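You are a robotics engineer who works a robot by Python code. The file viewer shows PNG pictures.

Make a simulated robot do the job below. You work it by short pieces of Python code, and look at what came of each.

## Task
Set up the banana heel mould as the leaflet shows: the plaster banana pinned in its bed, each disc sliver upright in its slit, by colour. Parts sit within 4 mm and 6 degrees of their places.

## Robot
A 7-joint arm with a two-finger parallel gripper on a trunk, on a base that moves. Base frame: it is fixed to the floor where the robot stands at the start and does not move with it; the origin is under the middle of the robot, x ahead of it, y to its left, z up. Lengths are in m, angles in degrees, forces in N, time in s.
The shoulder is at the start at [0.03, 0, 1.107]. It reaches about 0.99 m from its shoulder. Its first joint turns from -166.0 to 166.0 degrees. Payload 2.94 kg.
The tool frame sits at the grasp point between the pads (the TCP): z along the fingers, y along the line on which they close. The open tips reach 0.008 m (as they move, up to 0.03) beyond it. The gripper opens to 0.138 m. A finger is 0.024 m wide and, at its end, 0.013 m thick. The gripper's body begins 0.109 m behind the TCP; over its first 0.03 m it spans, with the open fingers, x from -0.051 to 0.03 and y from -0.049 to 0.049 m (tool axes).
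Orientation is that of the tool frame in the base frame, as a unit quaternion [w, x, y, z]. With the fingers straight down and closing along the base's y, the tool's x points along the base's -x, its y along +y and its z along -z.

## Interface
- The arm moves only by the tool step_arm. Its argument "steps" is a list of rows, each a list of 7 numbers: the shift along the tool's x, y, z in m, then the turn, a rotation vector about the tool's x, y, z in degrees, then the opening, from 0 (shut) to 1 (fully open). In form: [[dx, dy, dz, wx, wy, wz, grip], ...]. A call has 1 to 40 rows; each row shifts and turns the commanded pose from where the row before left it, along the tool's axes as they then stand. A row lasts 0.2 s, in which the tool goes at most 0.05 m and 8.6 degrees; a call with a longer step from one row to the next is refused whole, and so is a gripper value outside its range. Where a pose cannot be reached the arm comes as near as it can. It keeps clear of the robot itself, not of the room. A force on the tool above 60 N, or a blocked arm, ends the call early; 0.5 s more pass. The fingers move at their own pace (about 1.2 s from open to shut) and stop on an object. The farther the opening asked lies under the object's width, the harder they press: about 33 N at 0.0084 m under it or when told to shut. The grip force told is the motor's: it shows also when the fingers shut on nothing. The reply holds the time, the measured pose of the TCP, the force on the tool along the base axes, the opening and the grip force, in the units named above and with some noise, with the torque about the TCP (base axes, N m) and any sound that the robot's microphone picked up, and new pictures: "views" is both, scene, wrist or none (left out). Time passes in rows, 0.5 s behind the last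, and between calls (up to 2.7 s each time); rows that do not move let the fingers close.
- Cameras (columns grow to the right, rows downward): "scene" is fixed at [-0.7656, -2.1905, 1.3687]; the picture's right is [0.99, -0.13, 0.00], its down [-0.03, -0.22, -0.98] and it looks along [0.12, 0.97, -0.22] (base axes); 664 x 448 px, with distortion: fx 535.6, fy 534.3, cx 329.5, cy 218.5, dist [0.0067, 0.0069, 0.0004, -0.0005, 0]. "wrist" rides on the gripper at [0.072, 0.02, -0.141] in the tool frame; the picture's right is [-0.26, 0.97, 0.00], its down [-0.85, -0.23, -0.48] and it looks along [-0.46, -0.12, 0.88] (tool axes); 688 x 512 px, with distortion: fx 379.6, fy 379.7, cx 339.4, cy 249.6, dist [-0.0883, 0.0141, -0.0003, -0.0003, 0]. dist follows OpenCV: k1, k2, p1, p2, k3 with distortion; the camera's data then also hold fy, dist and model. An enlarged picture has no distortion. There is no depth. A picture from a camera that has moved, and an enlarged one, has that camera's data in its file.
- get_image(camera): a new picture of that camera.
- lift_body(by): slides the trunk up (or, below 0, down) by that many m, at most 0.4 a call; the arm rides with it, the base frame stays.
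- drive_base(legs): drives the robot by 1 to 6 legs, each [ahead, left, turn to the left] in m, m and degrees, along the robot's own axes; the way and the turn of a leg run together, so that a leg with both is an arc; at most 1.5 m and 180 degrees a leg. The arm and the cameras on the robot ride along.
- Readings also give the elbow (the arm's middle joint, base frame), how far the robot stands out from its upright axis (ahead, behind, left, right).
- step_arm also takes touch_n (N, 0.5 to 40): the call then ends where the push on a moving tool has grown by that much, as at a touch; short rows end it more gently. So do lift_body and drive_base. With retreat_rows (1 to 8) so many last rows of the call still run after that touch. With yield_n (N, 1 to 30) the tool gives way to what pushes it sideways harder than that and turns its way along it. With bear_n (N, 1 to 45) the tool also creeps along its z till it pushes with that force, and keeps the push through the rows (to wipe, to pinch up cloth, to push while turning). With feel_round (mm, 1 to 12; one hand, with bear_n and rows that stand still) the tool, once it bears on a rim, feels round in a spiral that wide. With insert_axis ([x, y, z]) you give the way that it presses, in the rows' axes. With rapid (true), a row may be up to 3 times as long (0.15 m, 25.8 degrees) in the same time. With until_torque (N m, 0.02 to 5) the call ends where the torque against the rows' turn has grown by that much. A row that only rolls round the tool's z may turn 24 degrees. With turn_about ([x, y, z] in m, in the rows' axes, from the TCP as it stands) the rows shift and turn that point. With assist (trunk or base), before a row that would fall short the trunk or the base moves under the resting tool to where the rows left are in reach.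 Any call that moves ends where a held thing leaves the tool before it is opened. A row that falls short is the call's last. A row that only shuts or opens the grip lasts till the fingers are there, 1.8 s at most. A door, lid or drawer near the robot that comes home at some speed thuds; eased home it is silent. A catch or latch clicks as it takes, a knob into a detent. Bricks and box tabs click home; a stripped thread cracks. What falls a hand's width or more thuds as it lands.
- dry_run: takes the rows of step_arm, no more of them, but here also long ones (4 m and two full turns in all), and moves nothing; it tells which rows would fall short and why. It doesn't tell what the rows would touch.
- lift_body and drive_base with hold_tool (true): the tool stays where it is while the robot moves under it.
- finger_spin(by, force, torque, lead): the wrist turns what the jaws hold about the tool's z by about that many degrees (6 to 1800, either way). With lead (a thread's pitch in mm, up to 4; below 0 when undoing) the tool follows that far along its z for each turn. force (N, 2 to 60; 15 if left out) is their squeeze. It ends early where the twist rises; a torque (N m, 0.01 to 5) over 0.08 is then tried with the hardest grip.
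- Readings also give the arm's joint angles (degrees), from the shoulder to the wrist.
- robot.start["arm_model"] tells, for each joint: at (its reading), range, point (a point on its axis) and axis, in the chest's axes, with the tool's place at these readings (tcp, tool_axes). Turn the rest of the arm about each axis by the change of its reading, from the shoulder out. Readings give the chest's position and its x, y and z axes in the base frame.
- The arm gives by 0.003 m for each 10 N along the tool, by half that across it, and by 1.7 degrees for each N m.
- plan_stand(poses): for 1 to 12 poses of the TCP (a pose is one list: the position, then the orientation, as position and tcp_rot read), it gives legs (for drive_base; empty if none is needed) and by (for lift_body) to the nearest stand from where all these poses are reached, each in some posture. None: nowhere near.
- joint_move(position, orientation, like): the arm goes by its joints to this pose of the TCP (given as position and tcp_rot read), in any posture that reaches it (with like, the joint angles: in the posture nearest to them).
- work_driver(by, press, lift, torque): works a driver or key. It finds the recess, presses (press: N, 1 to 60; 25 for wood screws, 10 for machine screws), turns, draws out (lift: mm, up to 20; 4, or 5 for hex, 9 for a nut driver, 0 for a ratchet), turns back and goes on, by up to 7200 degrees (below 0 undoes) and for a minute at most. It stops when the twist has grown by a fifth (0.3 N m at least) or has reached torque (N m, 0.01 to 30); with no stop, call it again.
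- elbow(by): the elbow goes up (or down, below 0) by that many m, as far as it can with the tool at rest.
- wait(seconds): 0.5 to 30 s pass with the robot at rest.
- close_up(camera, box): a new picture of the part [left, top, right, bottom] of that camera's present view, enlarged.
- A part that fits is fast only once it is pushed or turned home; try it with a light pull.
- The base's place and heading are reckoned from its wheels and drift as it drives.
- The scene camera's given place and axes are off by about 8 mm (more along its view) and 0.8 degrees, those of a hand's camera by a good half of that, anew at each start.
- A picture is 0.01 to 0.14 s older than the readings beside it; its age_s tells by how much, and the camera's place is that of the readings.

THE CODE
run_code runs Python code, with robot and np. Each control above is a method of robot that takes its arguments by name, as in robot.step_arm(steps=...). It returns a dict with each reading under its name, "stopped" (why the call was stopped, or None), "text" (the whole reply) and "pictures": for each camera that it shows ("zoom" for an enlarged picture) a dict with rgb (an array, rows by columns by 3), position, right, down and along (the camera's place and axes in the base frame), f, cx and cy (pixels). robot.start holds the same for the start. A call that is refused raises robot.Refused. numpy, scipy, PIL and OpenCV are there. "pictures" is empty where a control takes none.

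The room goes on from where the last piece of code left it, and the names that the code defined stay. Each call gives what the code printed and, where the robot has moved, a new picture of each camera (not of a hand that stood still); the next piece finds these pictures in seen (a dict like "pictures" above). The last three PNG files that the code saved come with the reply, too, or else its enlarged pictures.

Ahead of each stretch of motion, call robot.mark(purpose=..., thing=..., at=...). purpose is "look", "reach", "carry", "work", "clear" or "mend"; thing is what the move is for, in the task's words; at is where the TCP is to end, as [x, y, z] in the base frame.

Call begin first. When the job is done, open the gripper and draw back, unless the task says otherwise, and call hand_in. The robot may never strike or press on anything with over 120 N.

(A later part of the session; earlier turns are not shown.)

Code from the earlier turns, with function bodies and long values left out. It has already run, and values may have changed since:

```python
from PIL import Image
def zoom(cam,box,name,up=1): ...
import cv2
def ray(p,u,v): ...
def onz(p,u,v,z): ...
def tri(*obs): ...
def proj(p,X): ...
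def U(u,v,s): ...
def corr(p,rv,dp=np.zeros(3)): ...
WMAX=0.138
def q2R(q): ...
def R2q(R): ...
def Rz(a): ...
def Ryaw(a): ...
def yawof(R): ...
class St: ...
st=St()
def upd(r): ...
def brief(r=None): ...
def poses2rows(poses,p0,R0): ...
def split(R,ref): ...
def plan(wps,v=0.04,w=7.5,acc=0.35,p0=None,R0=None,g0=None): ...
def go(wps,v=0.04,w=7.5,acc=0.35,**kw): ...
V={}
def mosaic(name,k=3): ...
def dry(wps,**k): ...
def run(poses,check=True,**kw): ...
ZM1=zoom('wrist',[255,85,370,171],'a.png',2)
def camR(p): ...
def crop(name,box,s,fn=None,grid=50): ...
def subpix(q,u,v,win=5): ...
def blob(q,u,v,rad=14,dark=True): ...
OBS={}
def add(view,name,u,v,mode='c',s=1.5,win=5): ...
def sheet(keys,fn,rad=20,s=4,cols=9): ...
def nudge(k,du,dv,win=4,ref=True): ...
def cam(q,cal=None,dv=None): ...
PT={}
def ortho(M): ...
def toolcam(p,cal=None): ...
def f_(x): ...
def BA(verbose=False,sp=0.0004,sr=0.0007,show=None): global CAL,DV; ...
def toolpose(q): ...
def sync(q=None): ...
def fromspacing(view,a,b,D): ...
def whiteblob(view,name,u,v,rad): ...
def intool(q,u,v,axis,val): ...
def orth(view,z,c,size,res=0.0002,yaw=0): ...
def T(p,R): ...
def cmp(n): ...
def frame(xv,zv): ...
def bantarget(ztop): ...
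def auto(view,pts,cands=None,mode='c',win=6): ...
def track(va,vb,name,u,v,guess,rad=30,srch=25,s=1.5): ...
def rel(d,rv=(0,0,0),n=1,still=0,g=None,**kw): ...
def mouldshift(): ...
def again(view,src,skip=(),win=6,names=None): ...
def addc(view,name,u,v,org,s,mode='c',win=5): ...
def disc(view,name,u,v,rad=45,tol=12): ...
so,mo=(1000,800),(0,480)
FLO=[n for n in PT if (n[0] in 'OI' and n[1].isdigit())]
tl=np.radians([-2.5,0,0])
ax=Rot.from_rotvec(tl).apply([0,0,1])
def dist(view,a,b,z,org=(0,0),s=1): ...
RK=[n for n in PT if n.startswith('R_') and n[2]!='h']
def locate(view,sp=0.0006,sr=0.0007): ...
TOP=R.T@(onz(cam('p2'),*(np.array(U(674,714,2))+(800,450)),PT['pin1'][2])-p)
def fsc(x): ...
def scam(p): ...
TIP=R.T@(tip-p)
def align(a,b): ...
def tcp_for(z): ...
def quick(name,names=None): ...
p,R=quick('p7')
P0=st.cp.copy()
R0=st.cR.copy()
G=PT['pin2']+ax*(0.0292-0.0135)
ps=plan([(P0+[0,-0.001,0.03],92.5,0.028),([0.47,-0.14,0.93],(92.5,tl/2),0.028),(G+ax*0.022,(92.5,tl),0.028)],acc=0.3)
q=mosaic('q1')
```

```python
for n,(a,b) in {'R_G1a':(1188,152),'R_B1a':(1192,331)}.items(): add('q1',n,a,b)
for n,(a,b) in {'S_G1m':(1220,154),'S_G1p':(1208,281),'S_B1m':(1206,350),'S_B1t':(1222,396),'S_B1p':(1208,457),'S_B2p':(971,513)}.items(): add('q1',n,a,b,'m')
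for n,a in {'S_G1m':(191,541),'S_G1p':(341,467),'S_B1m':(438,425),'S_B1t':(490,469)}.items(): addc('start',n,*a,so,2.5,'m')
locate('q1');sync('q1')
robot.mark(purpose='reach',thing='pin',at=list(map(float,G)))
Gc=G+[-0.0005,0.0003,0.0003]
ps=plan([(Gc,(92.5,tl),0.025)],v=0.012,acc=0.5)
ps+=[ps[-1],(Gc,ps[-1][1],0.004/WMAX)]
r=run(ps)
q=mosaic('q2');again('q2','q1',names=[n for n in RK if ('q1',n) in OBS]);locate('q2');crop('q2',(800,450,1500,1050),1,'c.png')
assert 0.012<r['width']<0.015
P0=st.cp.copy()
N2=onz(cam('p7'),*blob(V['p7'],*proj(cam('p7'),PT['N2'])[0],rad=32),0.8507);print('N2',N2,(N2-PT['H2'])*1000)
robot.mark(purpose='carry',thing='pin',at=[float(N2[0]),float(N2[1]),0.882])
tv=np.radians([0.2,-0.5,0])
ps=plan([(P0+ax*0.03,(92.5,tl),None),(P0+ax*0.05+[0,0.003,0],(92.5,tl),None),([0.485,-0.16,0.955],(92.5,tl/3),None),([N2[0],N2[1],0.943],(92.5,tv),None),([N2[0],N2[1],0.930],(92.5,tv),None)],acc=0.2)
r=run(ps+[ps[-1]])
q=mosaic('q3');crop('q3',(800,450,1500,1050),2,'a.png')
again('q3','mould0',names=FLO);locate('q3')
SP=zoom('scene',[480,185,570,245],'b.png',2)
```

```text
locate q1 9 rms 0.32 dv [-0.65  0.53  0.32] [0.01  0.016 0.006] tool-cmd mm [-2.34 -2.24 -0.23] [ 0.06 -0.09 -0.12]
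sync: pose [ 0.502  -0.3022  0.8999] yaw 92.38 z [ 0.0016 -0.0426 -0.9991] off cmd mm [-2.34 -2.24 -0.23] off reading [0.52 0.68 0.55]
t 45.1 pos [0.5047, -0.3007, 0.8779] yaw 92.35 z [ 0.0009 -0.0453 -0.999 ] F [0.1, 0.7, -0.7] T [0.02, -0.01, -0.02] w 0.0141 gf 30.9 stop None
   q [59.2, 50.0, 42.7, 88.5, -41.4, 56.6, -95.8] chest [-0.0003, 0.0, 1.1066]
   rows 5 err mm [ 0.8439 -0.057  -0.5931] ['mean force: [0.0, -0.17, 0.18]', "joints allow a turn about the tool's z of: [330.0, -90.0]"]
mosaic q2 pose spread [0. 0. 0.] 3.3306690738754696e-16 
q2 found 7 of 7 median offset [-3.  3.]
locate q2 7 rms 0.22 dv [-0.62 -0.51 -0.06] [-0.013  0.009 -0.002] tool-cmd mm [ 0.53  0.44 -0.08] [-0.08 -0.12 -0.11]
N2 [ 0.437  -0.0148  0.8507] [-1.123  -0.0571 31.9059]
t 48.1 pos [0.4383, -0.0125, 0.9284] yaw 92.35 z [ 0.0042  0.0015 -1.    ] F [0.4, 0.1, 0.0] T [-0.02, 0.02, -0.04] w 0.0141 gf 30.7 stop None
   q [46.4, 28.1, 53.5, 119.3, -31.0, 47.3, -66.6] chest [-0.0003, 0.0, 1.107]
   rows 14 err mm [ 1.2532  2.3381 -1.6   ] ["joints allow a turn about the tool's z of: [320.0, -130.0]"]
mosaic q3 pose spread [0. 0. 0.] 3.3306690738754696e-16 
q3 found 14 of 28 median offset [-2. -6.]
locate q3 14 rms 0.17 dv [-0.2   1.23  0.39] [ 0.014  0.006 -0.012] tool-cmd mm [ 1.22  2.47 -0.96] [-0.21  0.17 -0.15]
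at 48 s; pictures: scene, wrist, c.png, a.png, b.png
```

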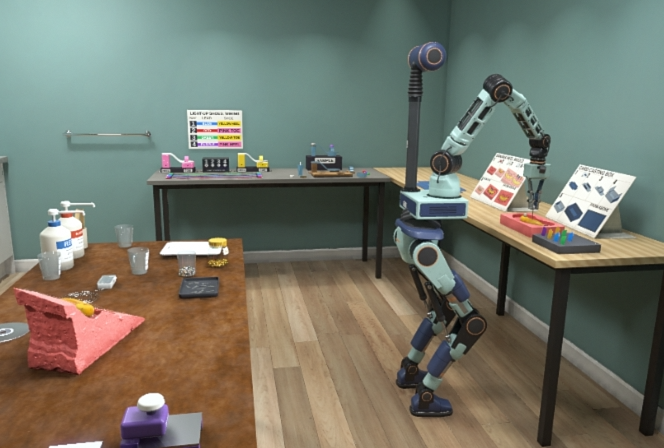

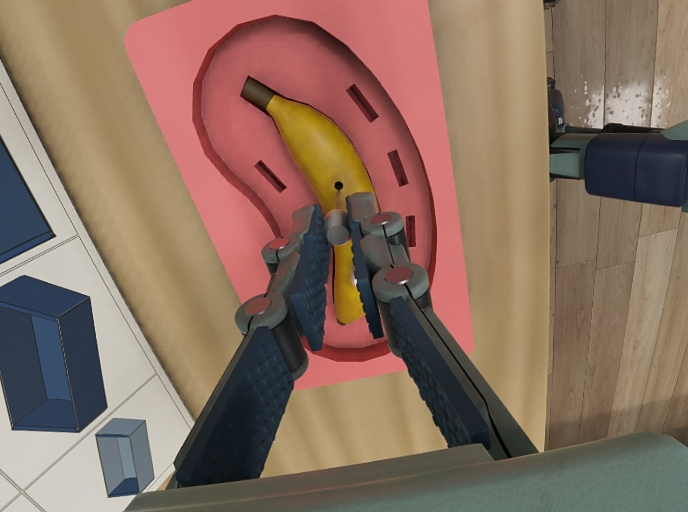

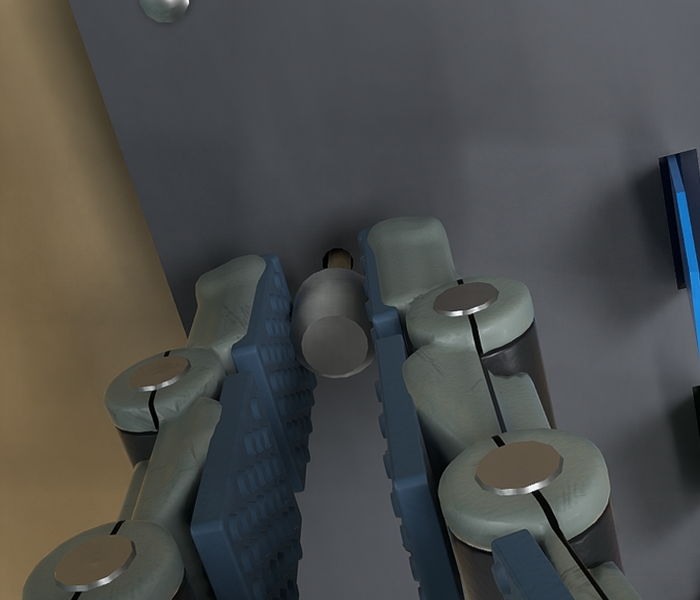

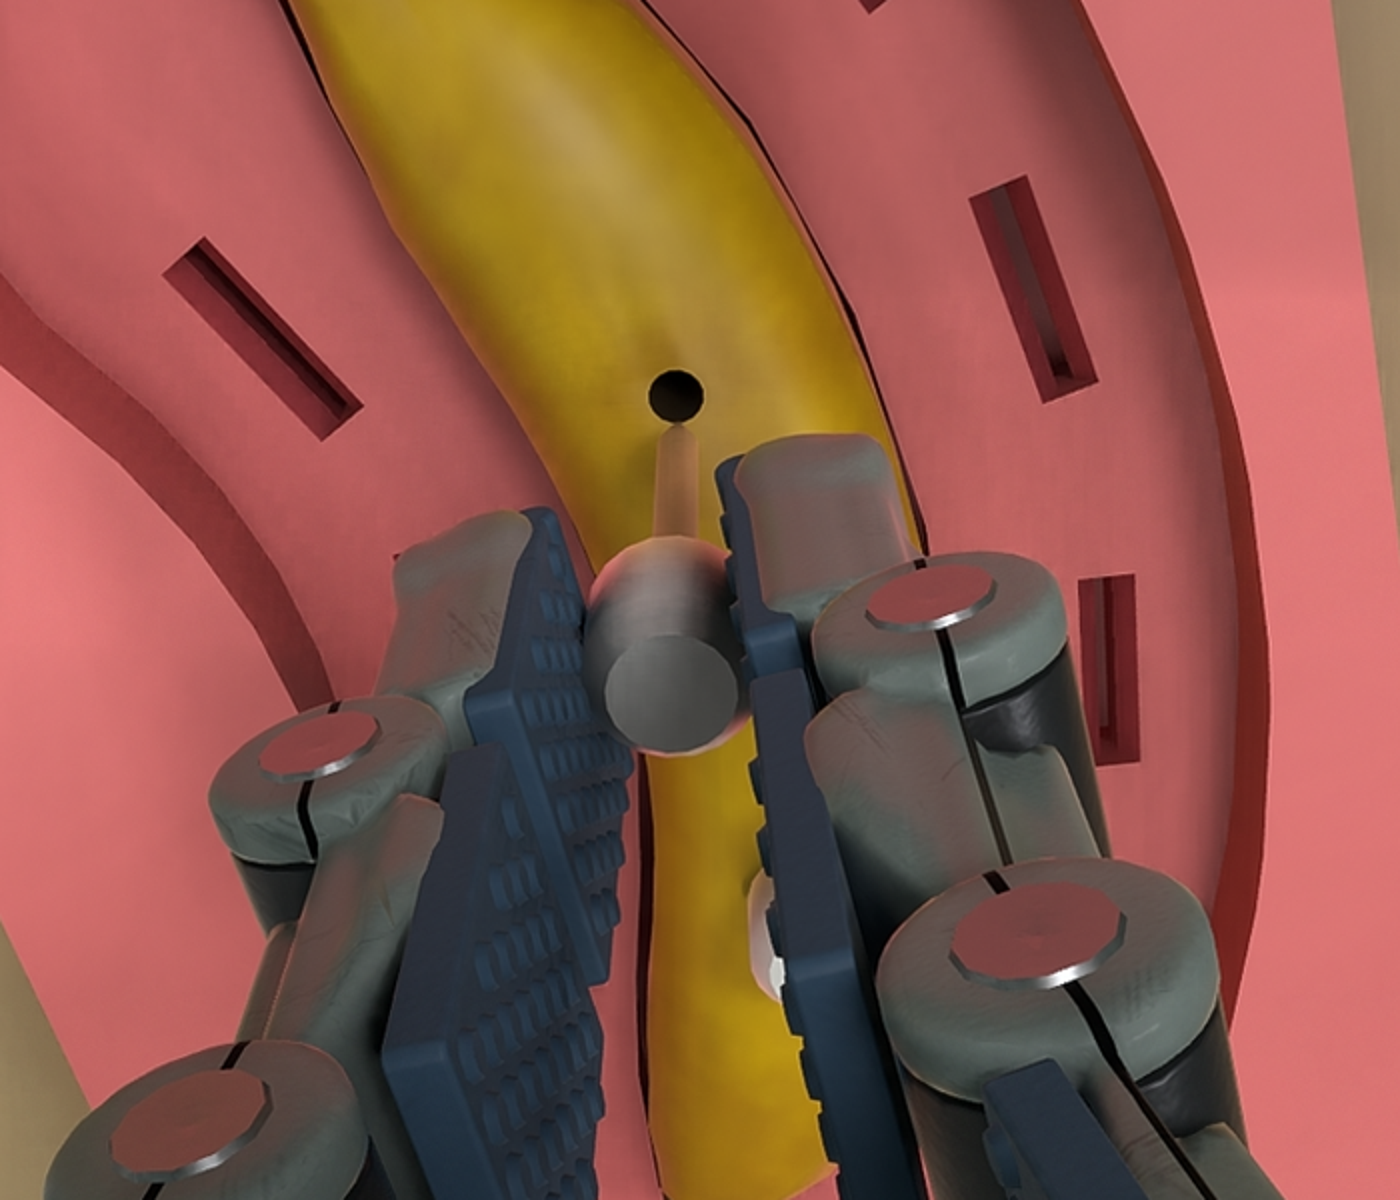

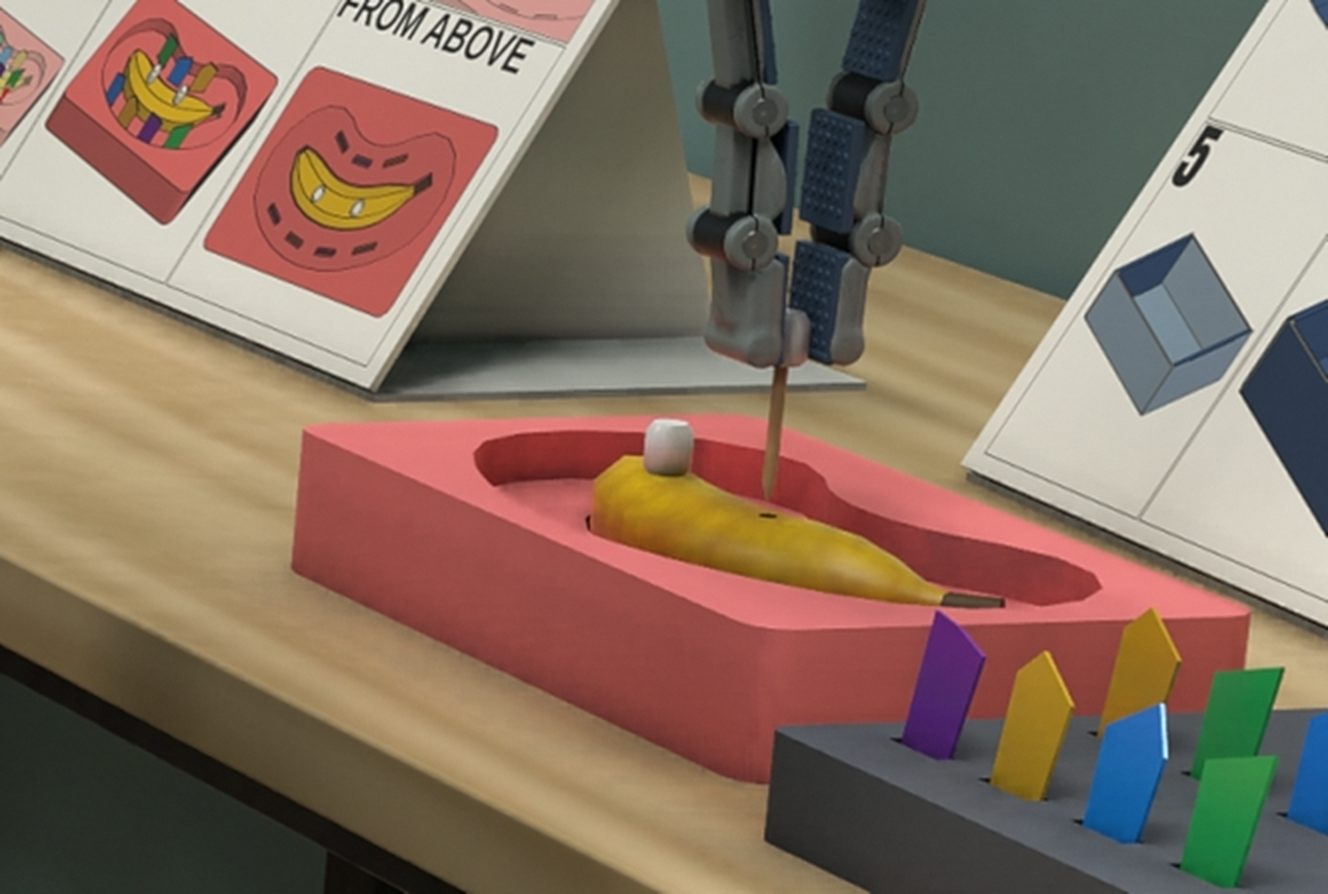

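```python
p,R=toolpose('q2');TOP=R.T@(onz(cam('q2'),800+334.5,450+345.5,PT['pin2'][2])-p)
TOP=intool(V['q3'],*(np.array(U(671,693,2))+(800,450)),2,TOP[2])
TIP=intool(V['q3'],*(np.array(U(678,424,2))+(800,450)),2,TOP[2]+0.0578)
N2=onz(cam('q3'),*blob(V['q3'],*proj(cam('q3'),N2)[0],rad=26),0.8507)
p,R=toolpose('q3');print(TOP,TIP,'tip-hole mm',(p+R@TIP-N2)*1000,'axis',R@(TIP-TOP)/0.0578,'hole-bed',(N2-PT['H2'])*1000)
sync('q3')
Rt=align(st.cR@(TIP-TOP),[0,0,-1])@st.cR
def tcp_for(z):
    a=np.interp(z,[0.825,0.845],[0.8,0.3]);aim=N2*(1-a)+PT['H2']*a
    return np.array([aim[0],aim[1],z])-Rt@TIP
robot.mark(purpose='work',thing='pin',at=list(map(float,tcp_for(0.8094))))
ps=[(tcp_for(z),Rt,st.g) for z in [0.853,0.850,0.846,0.841,0.836,0.831,0.826,0.822,0.818,0.814,0.811,0.809,0.8075,0.806]]
r=run(ps,touch_n=6)
p,R=quick('q4');print('tip',p+R@TIP,'top',p+R@TOP,PT['H2']);crop('q4',(800,450,1500,1050),1,'a.png')
```

```text
[0.0004 0.0004 0.0159] [0.001  0.0013 0.0737] tip-hole mm [0.0436 1.2615 4.5843] axis [-0.0099 -0.0115 -1.0001] hole-bed [-0.7717  0.0667 31.9059]
sync: pose [ 0.4383 -0.0124  0.929 ] yaw 92.35 z [ 0.0057 -0.0002 -1.    ] off cmd mm [ 1.22  2.47 -0.96] off reading [-0.03  0.13  0.64]
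t 51.1 pos [0.4397, -0.0154, 0.8819] yaw 92.27 z [ 0.021   0.0103 -0.9997] F [-0.3, -1.1, 4.0] T [-0.02, 0.0, 0.03] w 0.0141 gf 30.8 stop None
   q [42.5, 32.5, 47.6, 121.6, -36.9, 40.1, -62.6] chest [-0.0004, 0.0, 1.107]
   rows 14 err mm [ 1.5932 -0.8654  2.1349] ["joints allow a turn about the tool's z of: [320.0, -130.0]"]
mosaic q4 pose spread [0. 0. 0.] 3.3306690738754696e-16 
q4 found 14 of 28 median offset [-1. -6.]
locate q4 14 rms 0.19 dv [0.1  0.81 0.57] [ 0.006 -0.009  0.021] tool-cmd mm [ 0.36 -0.27  2.9 ] [ 0.16 -0.3  -0.05]
tip [ 0.4388 -0.0148  0.8089] top [ 0.4385 -0.015   0.8667] [ 0.4382 -0.0148  0.8188]
at 51 s; pictures: scene, wrist, a.png
```

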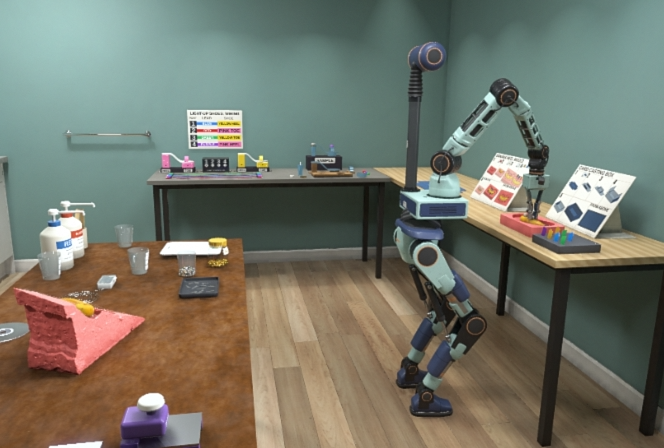

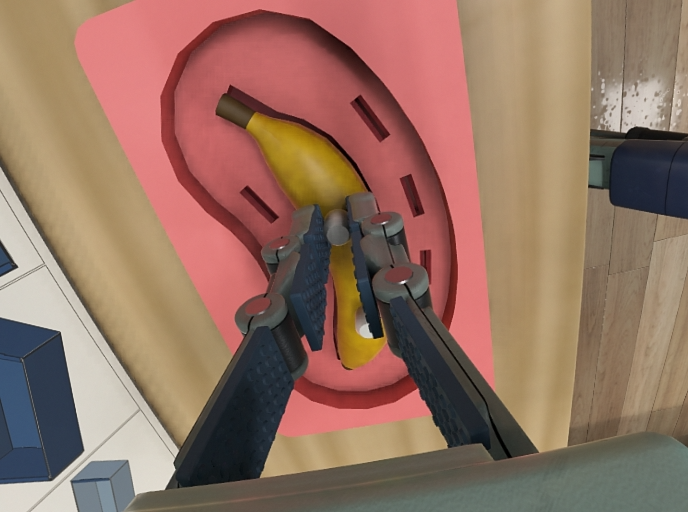

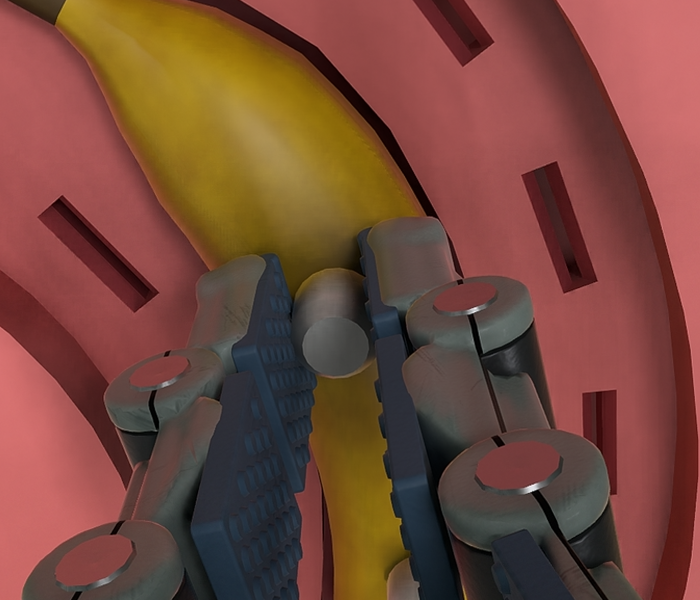

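```python
def zcam(p,view):
    c=cam(view);o=dict(p)
    for k in ('position','right','down','along'): o[k]=c[k]
    return o
def onplane(c,u,v,X,n):
    o,d=ray(c,u,v);return o+d*((X-o)@n)/(d@n)
def slit(n):
    a,b,c,d=[PT[n+k] for k in 'abcd'];ce=(a+b+c+d)/4;e=(b+c-a-d)/2;L=np.linalg.norm(e);e=e/L;e[2]=0
    return ce,e,L,np.linalg.norm((c+d-a-b)/2)
for n in ['I1','I2','I3','O1','O2','O3','O4']:
    ce,e,L,W_=slit(n);print(n,ce,'%.1f'%np.degrees(np.arctan2(e[1],e[0])),'%.1f %.1f'%(L*1000,W_*1000))
ce,e,L,_=slit('O4');c=zcam(ZM1,'mould0')
print(onplane(c,*U(196,714,2),ce-e*L/2,e)-ce,onplane(c,*U(180,733,2),ce-e*L/2,e)-ce)
p=robot.close_up(camera='wrist',box=[355,150,470,236])['pictures']['zoom'];ZQ=p
Image.fromarray((255*(p['rgb']/255.)**0.6).astype(np.uint8)).resize((1376,1020),Image.BICUBIC).save('a.png')
# rim: matching polygon corners of the rim's top edge in two views
for a,b in [((314,119),(246,75)),((321,219),(258,200)),((365,323),(310,316))]:
    print(tri((cam('m1'),*U(*a,1/1.5)),(cam('m2'),*U(*b,1/1.5))))
for top,bot in [((246,75),(295,82)),((258,200),(304,194)),((310,316),(347,298)),((717,887),(720,845))]:
    B=onz(cam('m2'),*U(*bot,1/1.5),PT['O1a'][2]);o,d=ray(cam('m2'),*U(*top,1/1.5));t=((B-o)[:2]@d[:2])/(d[:2]@d[:2]);print(o+t*d,B)
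crop('p2',(1380,150,1560,740),2.4,'b.png')
```

```text
I1 [0.4777 0.0554 0.8286] 66.9 24.5 6.3
I2 [0.4707 0.0158 0.8285] 92.6 24.3 6.4
I3 [ 0.481  -0.0231  0.8285] 117.3 24.3 6.5
O1 [0.4084 0.0813 0.8285] 68.3 24.3 6.4
O2 [0.3974 0.0361 0.8285] 84.5 24.3 6.4
O3 [ 0.3993 -0.0104  0.8285] 100.5 24.3 6.4
O4 [ 0.4139 -0.0545  0.8285] 116.4 24.3 6.4
[ 0.0057 -0.0108 -0.0101] [ 0.0056 -0.0108 -0.0037]
(array([ 0.5004, -0.0869,  0.8506]), array([0.0005, 0.0005]))
(array([ 0.511 , -0.0703,  0.8444]), array([0.0002, 0.0002]))
(array([ 0.5086, -0.0494,  0.8494]), array([0.0001, 0.0001]))
[ 0.5032 -0.0885  0.8445] [ 0.5031 -0.0886  0.8285]
[ 0.5107 -0.0701  0.845 ] [ 0.5107 -0.0704  0.8285]
[ 0.5112 -0.049   0.845 ] [ 0.5113 -0.0499  0.8285]
[0.4711 0.1296 0.8444] [0.4708 0.1296 0.8285]
at 51 s; pictures: a.png, b.png
```

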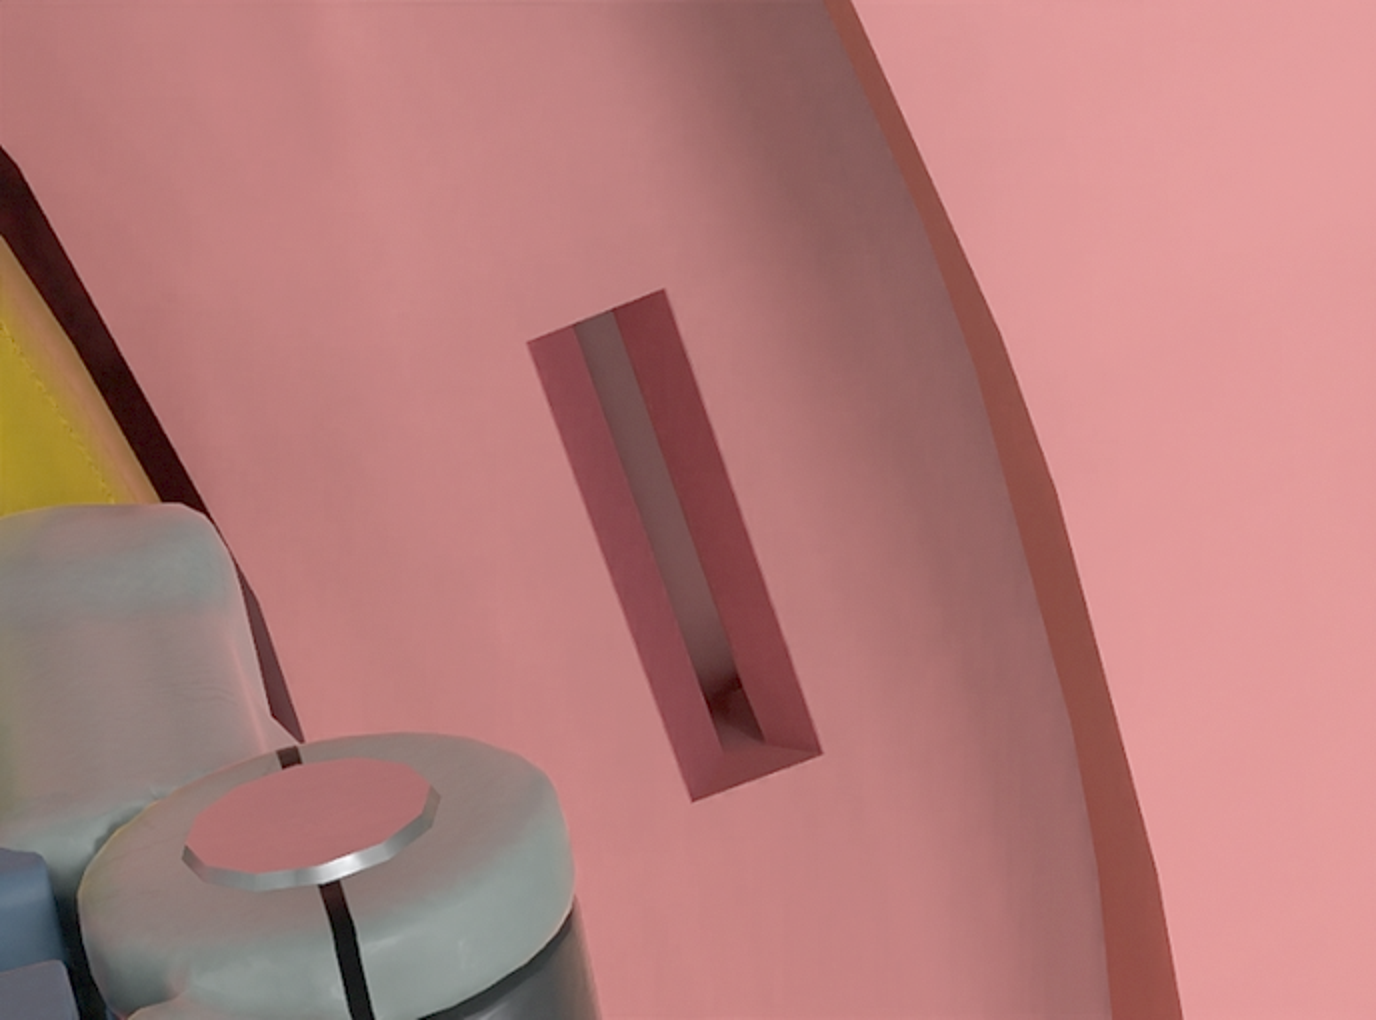

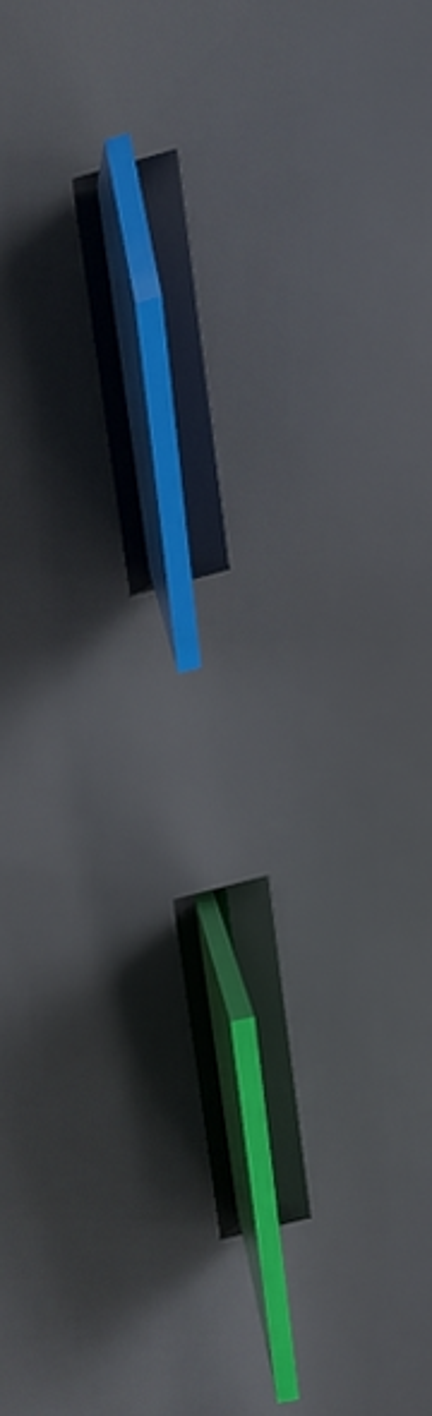

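```python
BA(sp=0.0007)
ZR=PT['R_Pa'][2];ZF=PT['O1a'][2]
print('rack mouth',dist('p2',(174,899),(269,876),ZR,(1380,150),2.4),'mould slit',np.linalg.norm(onz(zcam(ZQ,'q4'),*U(574,324,2),ZF-0.0037)-onz(zcam(ZQ,'q4'),*U(613,309,2),ZF-0.0037))*1000)
PT['R_G1b']=onz(cam('start'),*OBS[('start','R_G1b')],ZR)
ER=PT['R_Pb']-PT['R_G1a'];ER[2]=0;ER/=np.linalg.norm(ER);NR=np.array([ER[1],-ER[0],0]);YR=np.degrees(np.arctan2(ER[1],ER[0]))
MW=dist('p2',(174,899),(269,876),ZR,(1380,150),2.4)/1000
RS={k:(PT['R_'+k+'a']+PT['R_'+k+'b'])/2+NR*MW/2 for k in ['P','Y1','B1','G1','Y2','G2','B2']}
for k,c in RS.items():
    print(k,c,[(n[-1],((PT[n]-c)@np.stack([NR,ER,[0,0,1]],1)*1000).round(1)) for n in PT if n.startswith('S_'+k) and len(n)==len(k)+3])
print(YR,ZR,ZF)
```

```text
CAL mm (tool) [ 0.9898 -0.3625  3.4715] deg [ 0.1115  0.3355 -0.1814] sd [0.3702 0.5813 0.8935] [0.0428 0.0443 0.0508]
start n 48 rms 0.37 worst O1a 1.1 dv [-0.12 -0.39 -0.  ] [-0.036 -0.013  0.046]
mould0 n 65 rms 0.33 worst S_Y1p 1.2 dv [ 0.61  0.97 -0.24] [ 0.043  0.004 -0.028]
ban0 n 10 rms 0.19 worst O2c 0.4 dv [ 0.13 -0.72  0.69] [-0.028 -0.007 -0.012]
ban1 n 4 rms 0.14 worst Lp2 0.2 dv [-0.12  0.55 -0.14] [0.007 0.002 0.001]
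ban2 n 2 rms 0.12 worst Lp2 0.1 dv [-0.29 -0.19 -0.06] [-0.001  0.003 -0.003]
m1 n 15 rms 0.18 worst I2a 0.4 dv [ 0.41 -0.4  -0.44] [-0.004  0.001 -0.016]
m2 n 15 rms 0.14 worst I2d 0.2 dv [-0.61 -0.77 -0.41] [-0.01   0.005  0.021]
m3 n 14 rms 0.22 worst I2a 0.6 dv [ 0.77 -0.59 -0.02] [-0.008 -0.009  0.011]
m4 n 19 rms 0.17 worst O1d 0.4 dv [-0.35 -0.49 -1.03] [-0.017  0.006 -0.024]
p1 n 22 rms 0.40 worst S_Y1p 0.9 dv [-0.4   0.13 -0.63] [-0.003  0.022 -0.027]
p2 n 7 rms 0.13 worst R_G2a 0.2 dv [0.45 0.02 0.07] [ 0.001 -0.003 -0.009]
p3 n 25 rms 0.13 worst I3b 0.2 dv [-0.21  0.92  0.15] [ 0.016  0.003 -0.001]
p4 n 20 rms 0.17 worst I2a 0.3 dv [0.07 0.65 0.15] [ 0.005 -0.001  0.028]
p5 n 21 rms 0.16 worst I2a 0.3 dv [-0.41 -0.79  0.32] [-0.013 -0.002  0.001]
p6 n 20 rms 0.17 worst O2c 0.4 dv [ 0.67 -0.11  0.25] [-0.002 -0.011  0.034]
p7 n 20 rms 0.14 worst I2a 0.3 dv [ 0.35 -0.14  0.7 ] [ 0.001 -0.004 -0.025]
q1 n 14 rms 0.20 worst S_B1p 0.6 dv [-0.43  0.33  0.3 ] [0.007 0.009 0.006]
q2 n 7 rms 0.11 worst R_B1a 0.1 dv [-0.41 -0.68 -0.19] [-0.012  0.004  0.   ]
q3 n 14 rms 0.17 worst I3a 0.3 dv [-0.2   1.06  0.18] [ 0.018  0.007 -0.018]
q4 n 14 rms 0.14 worst I3d 0.3 dv [0.1  0.64 0.33] [ 0.006 -0.007  0.016]
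rack mouth 6.337487216443907 mould slit 1.847531832244795
P [ 0.3802 -0.2124  0.8301] [('m', array([  6.5, -14. ,  29.3])), ('p', array([ 7.7, 11.9, 36. ]))]
Y1 [ 0.382  -0.2564  0.8301] [('m', array([  5.8, -13.5,  26.5])), ('p', array([ 6.4, 13. , 29.7])), ('t', array([ 8. ,  4.1, 37.2]))]
B1 [ 0.3839 -0.3003  0.8301] [('p', array([ 5.7, 13.4, 25.4])), ('m', array([  5. , -13.6,  23.8])), ('t', array([ 7.7, -5.9, 36. ]))]
G1 [ 0.3858 -0.3442  0.8301] [('m', array([  7.4, -12.9,  35.1])), ('p', array([ 6. , 13.5, 27.2]))]
Y2 [ 0.4402 -0.21    0.8301] [('m', array([  6. , -13.4,  26.4])), ('p', array([ 6.8, 12.9, 29.4])), ('t', array([ 8.2,  4.3, 37. ]))]
G2 [ 0.442  -0.2539  0.8301] [('m', array([  7.5, -12.9,  35.3])), ('p', array([ 6.2, 13.4, 27.3]))]
B2 [ 0.4438 -0.2978  0.8301] [('p', array([ 5.7, 13.5, 25.3])), ('t', array([ 7.6, -5.8, 36.4]))]
92.44396710287951 0.8300479732365542 0.8281215247419335
at 51 s; pictures: none, as the robot has not moved
```

```python
P0=st.cp.copy();R0=st.cR.copy()
robot.mark(purpose='work',thing='pin',at=list(map(float,P0+[0,0,0.003])))
r=run([(P0-[0,0,z],R0,st.g) for z in (0.0025,0.005)])
P0=P0+[0,0,0.0026]
robot.mark(purpose='clear',thing='pin',at=list(map(float,P0+[0,0,0.03])))
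r=run([(P0-[0,0,0.004],R0,st.g),(P0,R0,st.g),(P0,R0,0.028/WMAX)])
ZG=ZR-0.010+0.0295+0.0278
def gpos(k): return np.array([RS[k][0],RS[k][1],ZG])
G=gpos('Y2')
robot.mark(purpose='reach',thing='yellow disc sliver',at=list(map(float,G)))
ps=plan([(P0+[0,-0.001,0.028],92.5,0.028),([0.44,-0.11,0.928],YR,0.028),(G+[0,0,0.036],YR,0.028),(G+[0,0,0.024],YR,0.028)],acc=0.25)
r=run(ps+[ps[-1]])
q=mosaic('a1');Image.fromarray(q['rgb']).resize((1520,1120),Image.LANCZOS).save('a.png')
SP=zoom('scene',[500,190,600,257],'b.png',2)
```

```text
t 51.9 pos [0.4378, -0.0149, 0.881] yaw 92.27 z [ 0.021   0.0103 -0.9997] F [-1.0, 0.1, 14.6] T [0.01, 0.07, -0.02] w 0.0141 gf 30.7 stop None
   q [42.2, 32.7, 47.3, 121.5, -37.1, 39.9, -62.4] chest [-0.0012, 0.0003, 1.1055]
   rows 2 err mm [-0.3068 -0.3654  6.2349] ["joints allow a turn about the tool's z of: [320.0, -130.0]"]
t 52.9 pos [0.4372, -0.0162, 0.8827] yaw 92.27 z [ 0.021   0.0131 -0.9997] F [0.7, 1.0, -0.4] T [0.01, 0.01, -0.02] w 0.0275 gf 0.0 stop None
   q [42.7, 32.3, 47.7, 121.7, -36.6, 40.1, -62.9] chest [-0.0001, -0.0006, 1.1058]
   rows 3 err mm [-0.9068 -1.6654  0.3349] ["joints allow a turn about the tool's z of: [320.0, -130.0]"]
t 55.4 pos [0.4411, -0.21, 0.9013] yaw 92.27 z [ 0.0057  0.0001 -1.    ] F [-0.2, 0.1, 0.4] T [-0.01, -0.04, -0.01] w 0.0275 gf 0.0 stop None
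   q [63.8, 36.8, 47.0, 109.5, -35.3, 49.0, -90.7] chest [-0.0002, -0.0006, 1.1055]
   rows 11 err mm [ 0.9425 -0.0358 -0.048 ] ["joints allow a turn about the tool's z of: [340.0, -100.0]"]
mosaic a1 pose spread [0. 0. 0.] 2.220446049250313e-16
at 55 s; pictures: scene, wrist, a.png, b.png
```

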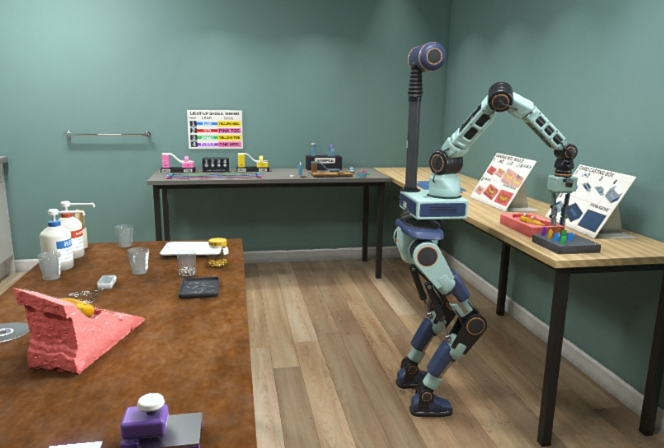

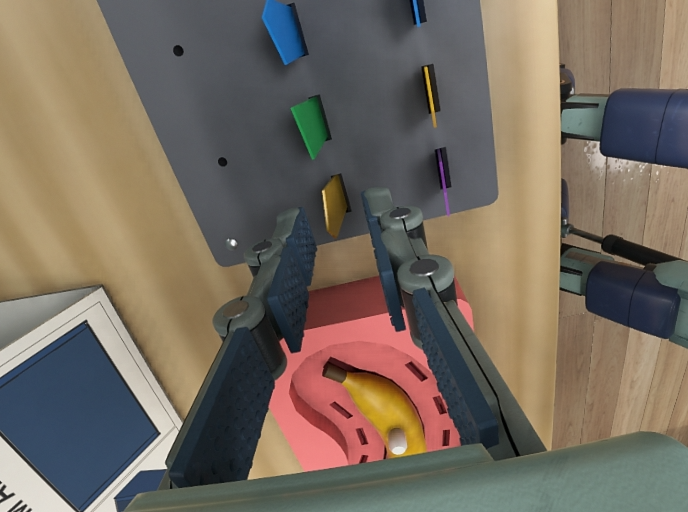

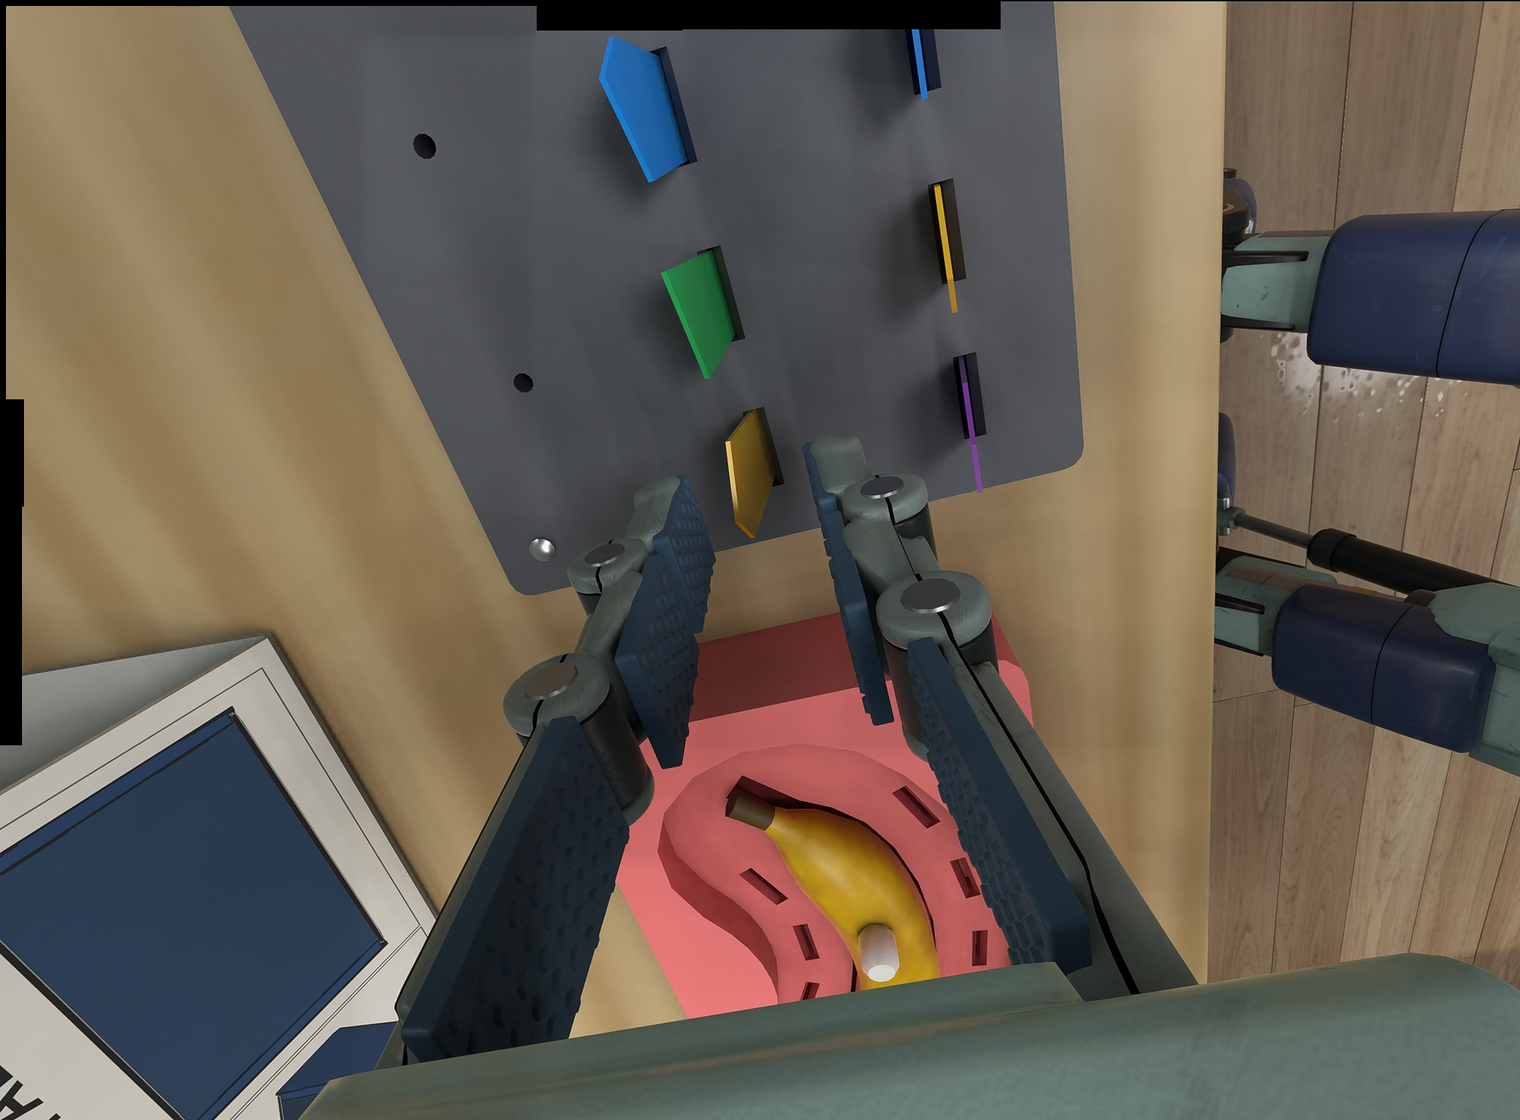

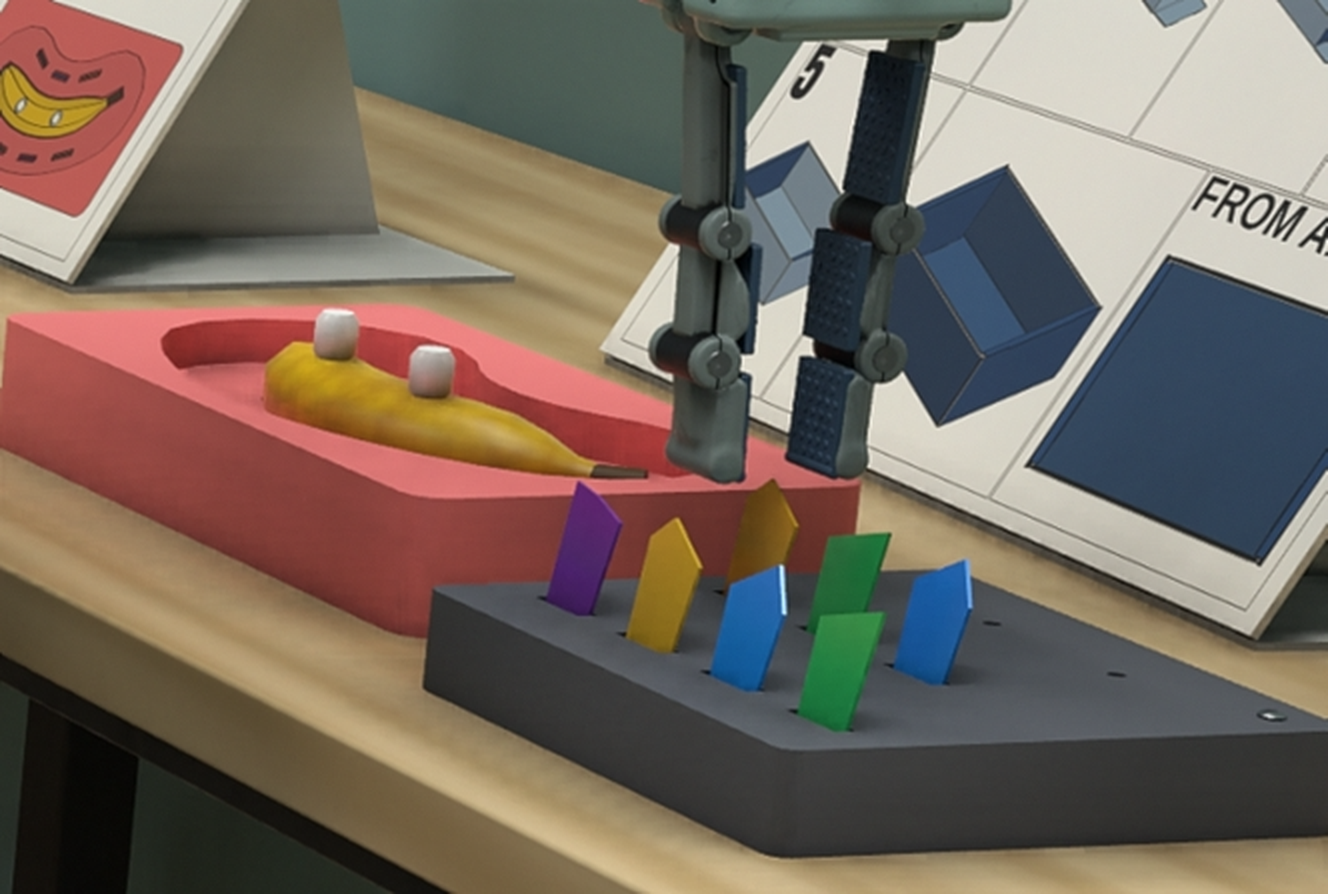

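```python
def findcorners(view,names,win=5,tol=2.0,maxoff=14):
    """corner search round the projected points; keeps those that agree on one offset"""
    cq=cam(V[view]);g=cq['rgb'][...,0].astype(np.float32);H_,W_=g.shape;cand=[]
    for n in names:
        uv=proj(cq,PT[n])[0];u,v=np.round(uv).astype(int);r_=maxoff+8
        if not(r_<u<W_-r_-1 and r_+45<v<H_-r_-1): continue
        P=np.log(g[v-r_:v+r_+1,u-r_:u+r_+1]+10);cs=cv2.goodFeaturesToTrack(P,5,0.15,4,blockSize=5)
        if cs is None: continue
        ev=cv2.cornerMinEigenVal(P,5)
        for c in cs[:,0]:
            if ev[int(c[1]),int(c[0])]<0.004: continue
            c2=cv2.cornerSubPix(g,np.float32([[c+[u-r_,v-r_]]]),(win,win),(-1,-1),(3,50,1e-3))[0,0].astype(float)
            if np.linalg.norm(c2-uv)<maxoff: cand.append((n,c2,(c2-uv)*np.dot(PT[n]-cq['position'],cq['along'])/0.21))
    best=[]
    for _,_,o in cand:
        s_={}
        for n,c,o2 in cand:
            d=np.linalg.norm(o2-o)
            if d<tol and (n not in s_ or d<s_[n][0]): s_[n]=(d,c)
        if len(s_)>len(best): best=s_;bo=o
    for n,(d,c) in best.items(): OBS[(view,n)]=c
    print(view,'corners',len(best),'offset',bo.round(1))
RK=[n for n in PT if n.startswith('R_') and n[2]!='h']
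findcorners('a1',RK);locate('a1')
ZG=ZR+0.0205+0.0278
def grip(k,view,thing):
    sync(view);G=gpos(k)
    robot.mark(purpose='reach',thing=thing,at=list(map(float,G)))
    ps=plan([(G,YR,0.026)],v=0.012,acc=0.5)
    ps+=[(G,ps[-1][1],0.0),(G,ps[-1][1],0.0),(G,ps[-1][1],0.0)]
    return run(ps)
r=grip('Y2','a1','yellow disc sliver')
q=mosaic('a2');findcorners('a2',RK);locate('a2');crop('a2',(800,350,1500,950),2,'a.png')
SP=zoom('scene',[520,200,610,260],'b.png',2)
```

```text
a1 corners 7 offset [2.4 0.3]
locate a1 7 rms 0.30 dv [ 0.48  0.14 -1.14] [-0.002 -0.004 -0.005] tool-cmd mm [ 1.73 -0.98  1.35] [ 0.13 -0.39 -0.07]
sync: pose [ 0.4419 -0.2109  0.9027] yaw 92.38 z [ 0.0067  0.0022 -1.    ] off cmd mm [ 1.73 -0.98  1.35] off reading [ 0.78 -0.95  1.4 ]
t 57.6 pos [0.4398, -0.2104, 0.8788] yaw 92.43 z [-0.0014  0.0014 -1.    ] F [1.5, -0.1, 0.3] T [0.02, -0.07, -0.01] w 0.0013 gf 28.6 stop None
   q [62.2, 39.0, 44.7, 110.2, -37.5, 46.5, -89.1] chest [0.0, -0.0006, 1.1055]
   rows 7 err mm [-0.3575 -0.4358  0.452 ] ['mean force: [1.4, 0.4, 0.28]', "joints allow a turn about the tool's z of: [340.0, -100.0]"]
mosaic a2 pose spread [0. 0. 0.] 3.3306690738754696e-16 
a2 corners 8 offset [ 0.4 -6. ]
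locate a2 8 rms 0.64 dv [0.37 0.79 0.26] [ 0.007 -0.003 -0.016] tool-cmd mm [-0.34 -0.78 -0.01] [ 0.14 -0.1  -0.01]
at 58 s; pictures: scene, wrist, a.png, b.png
```

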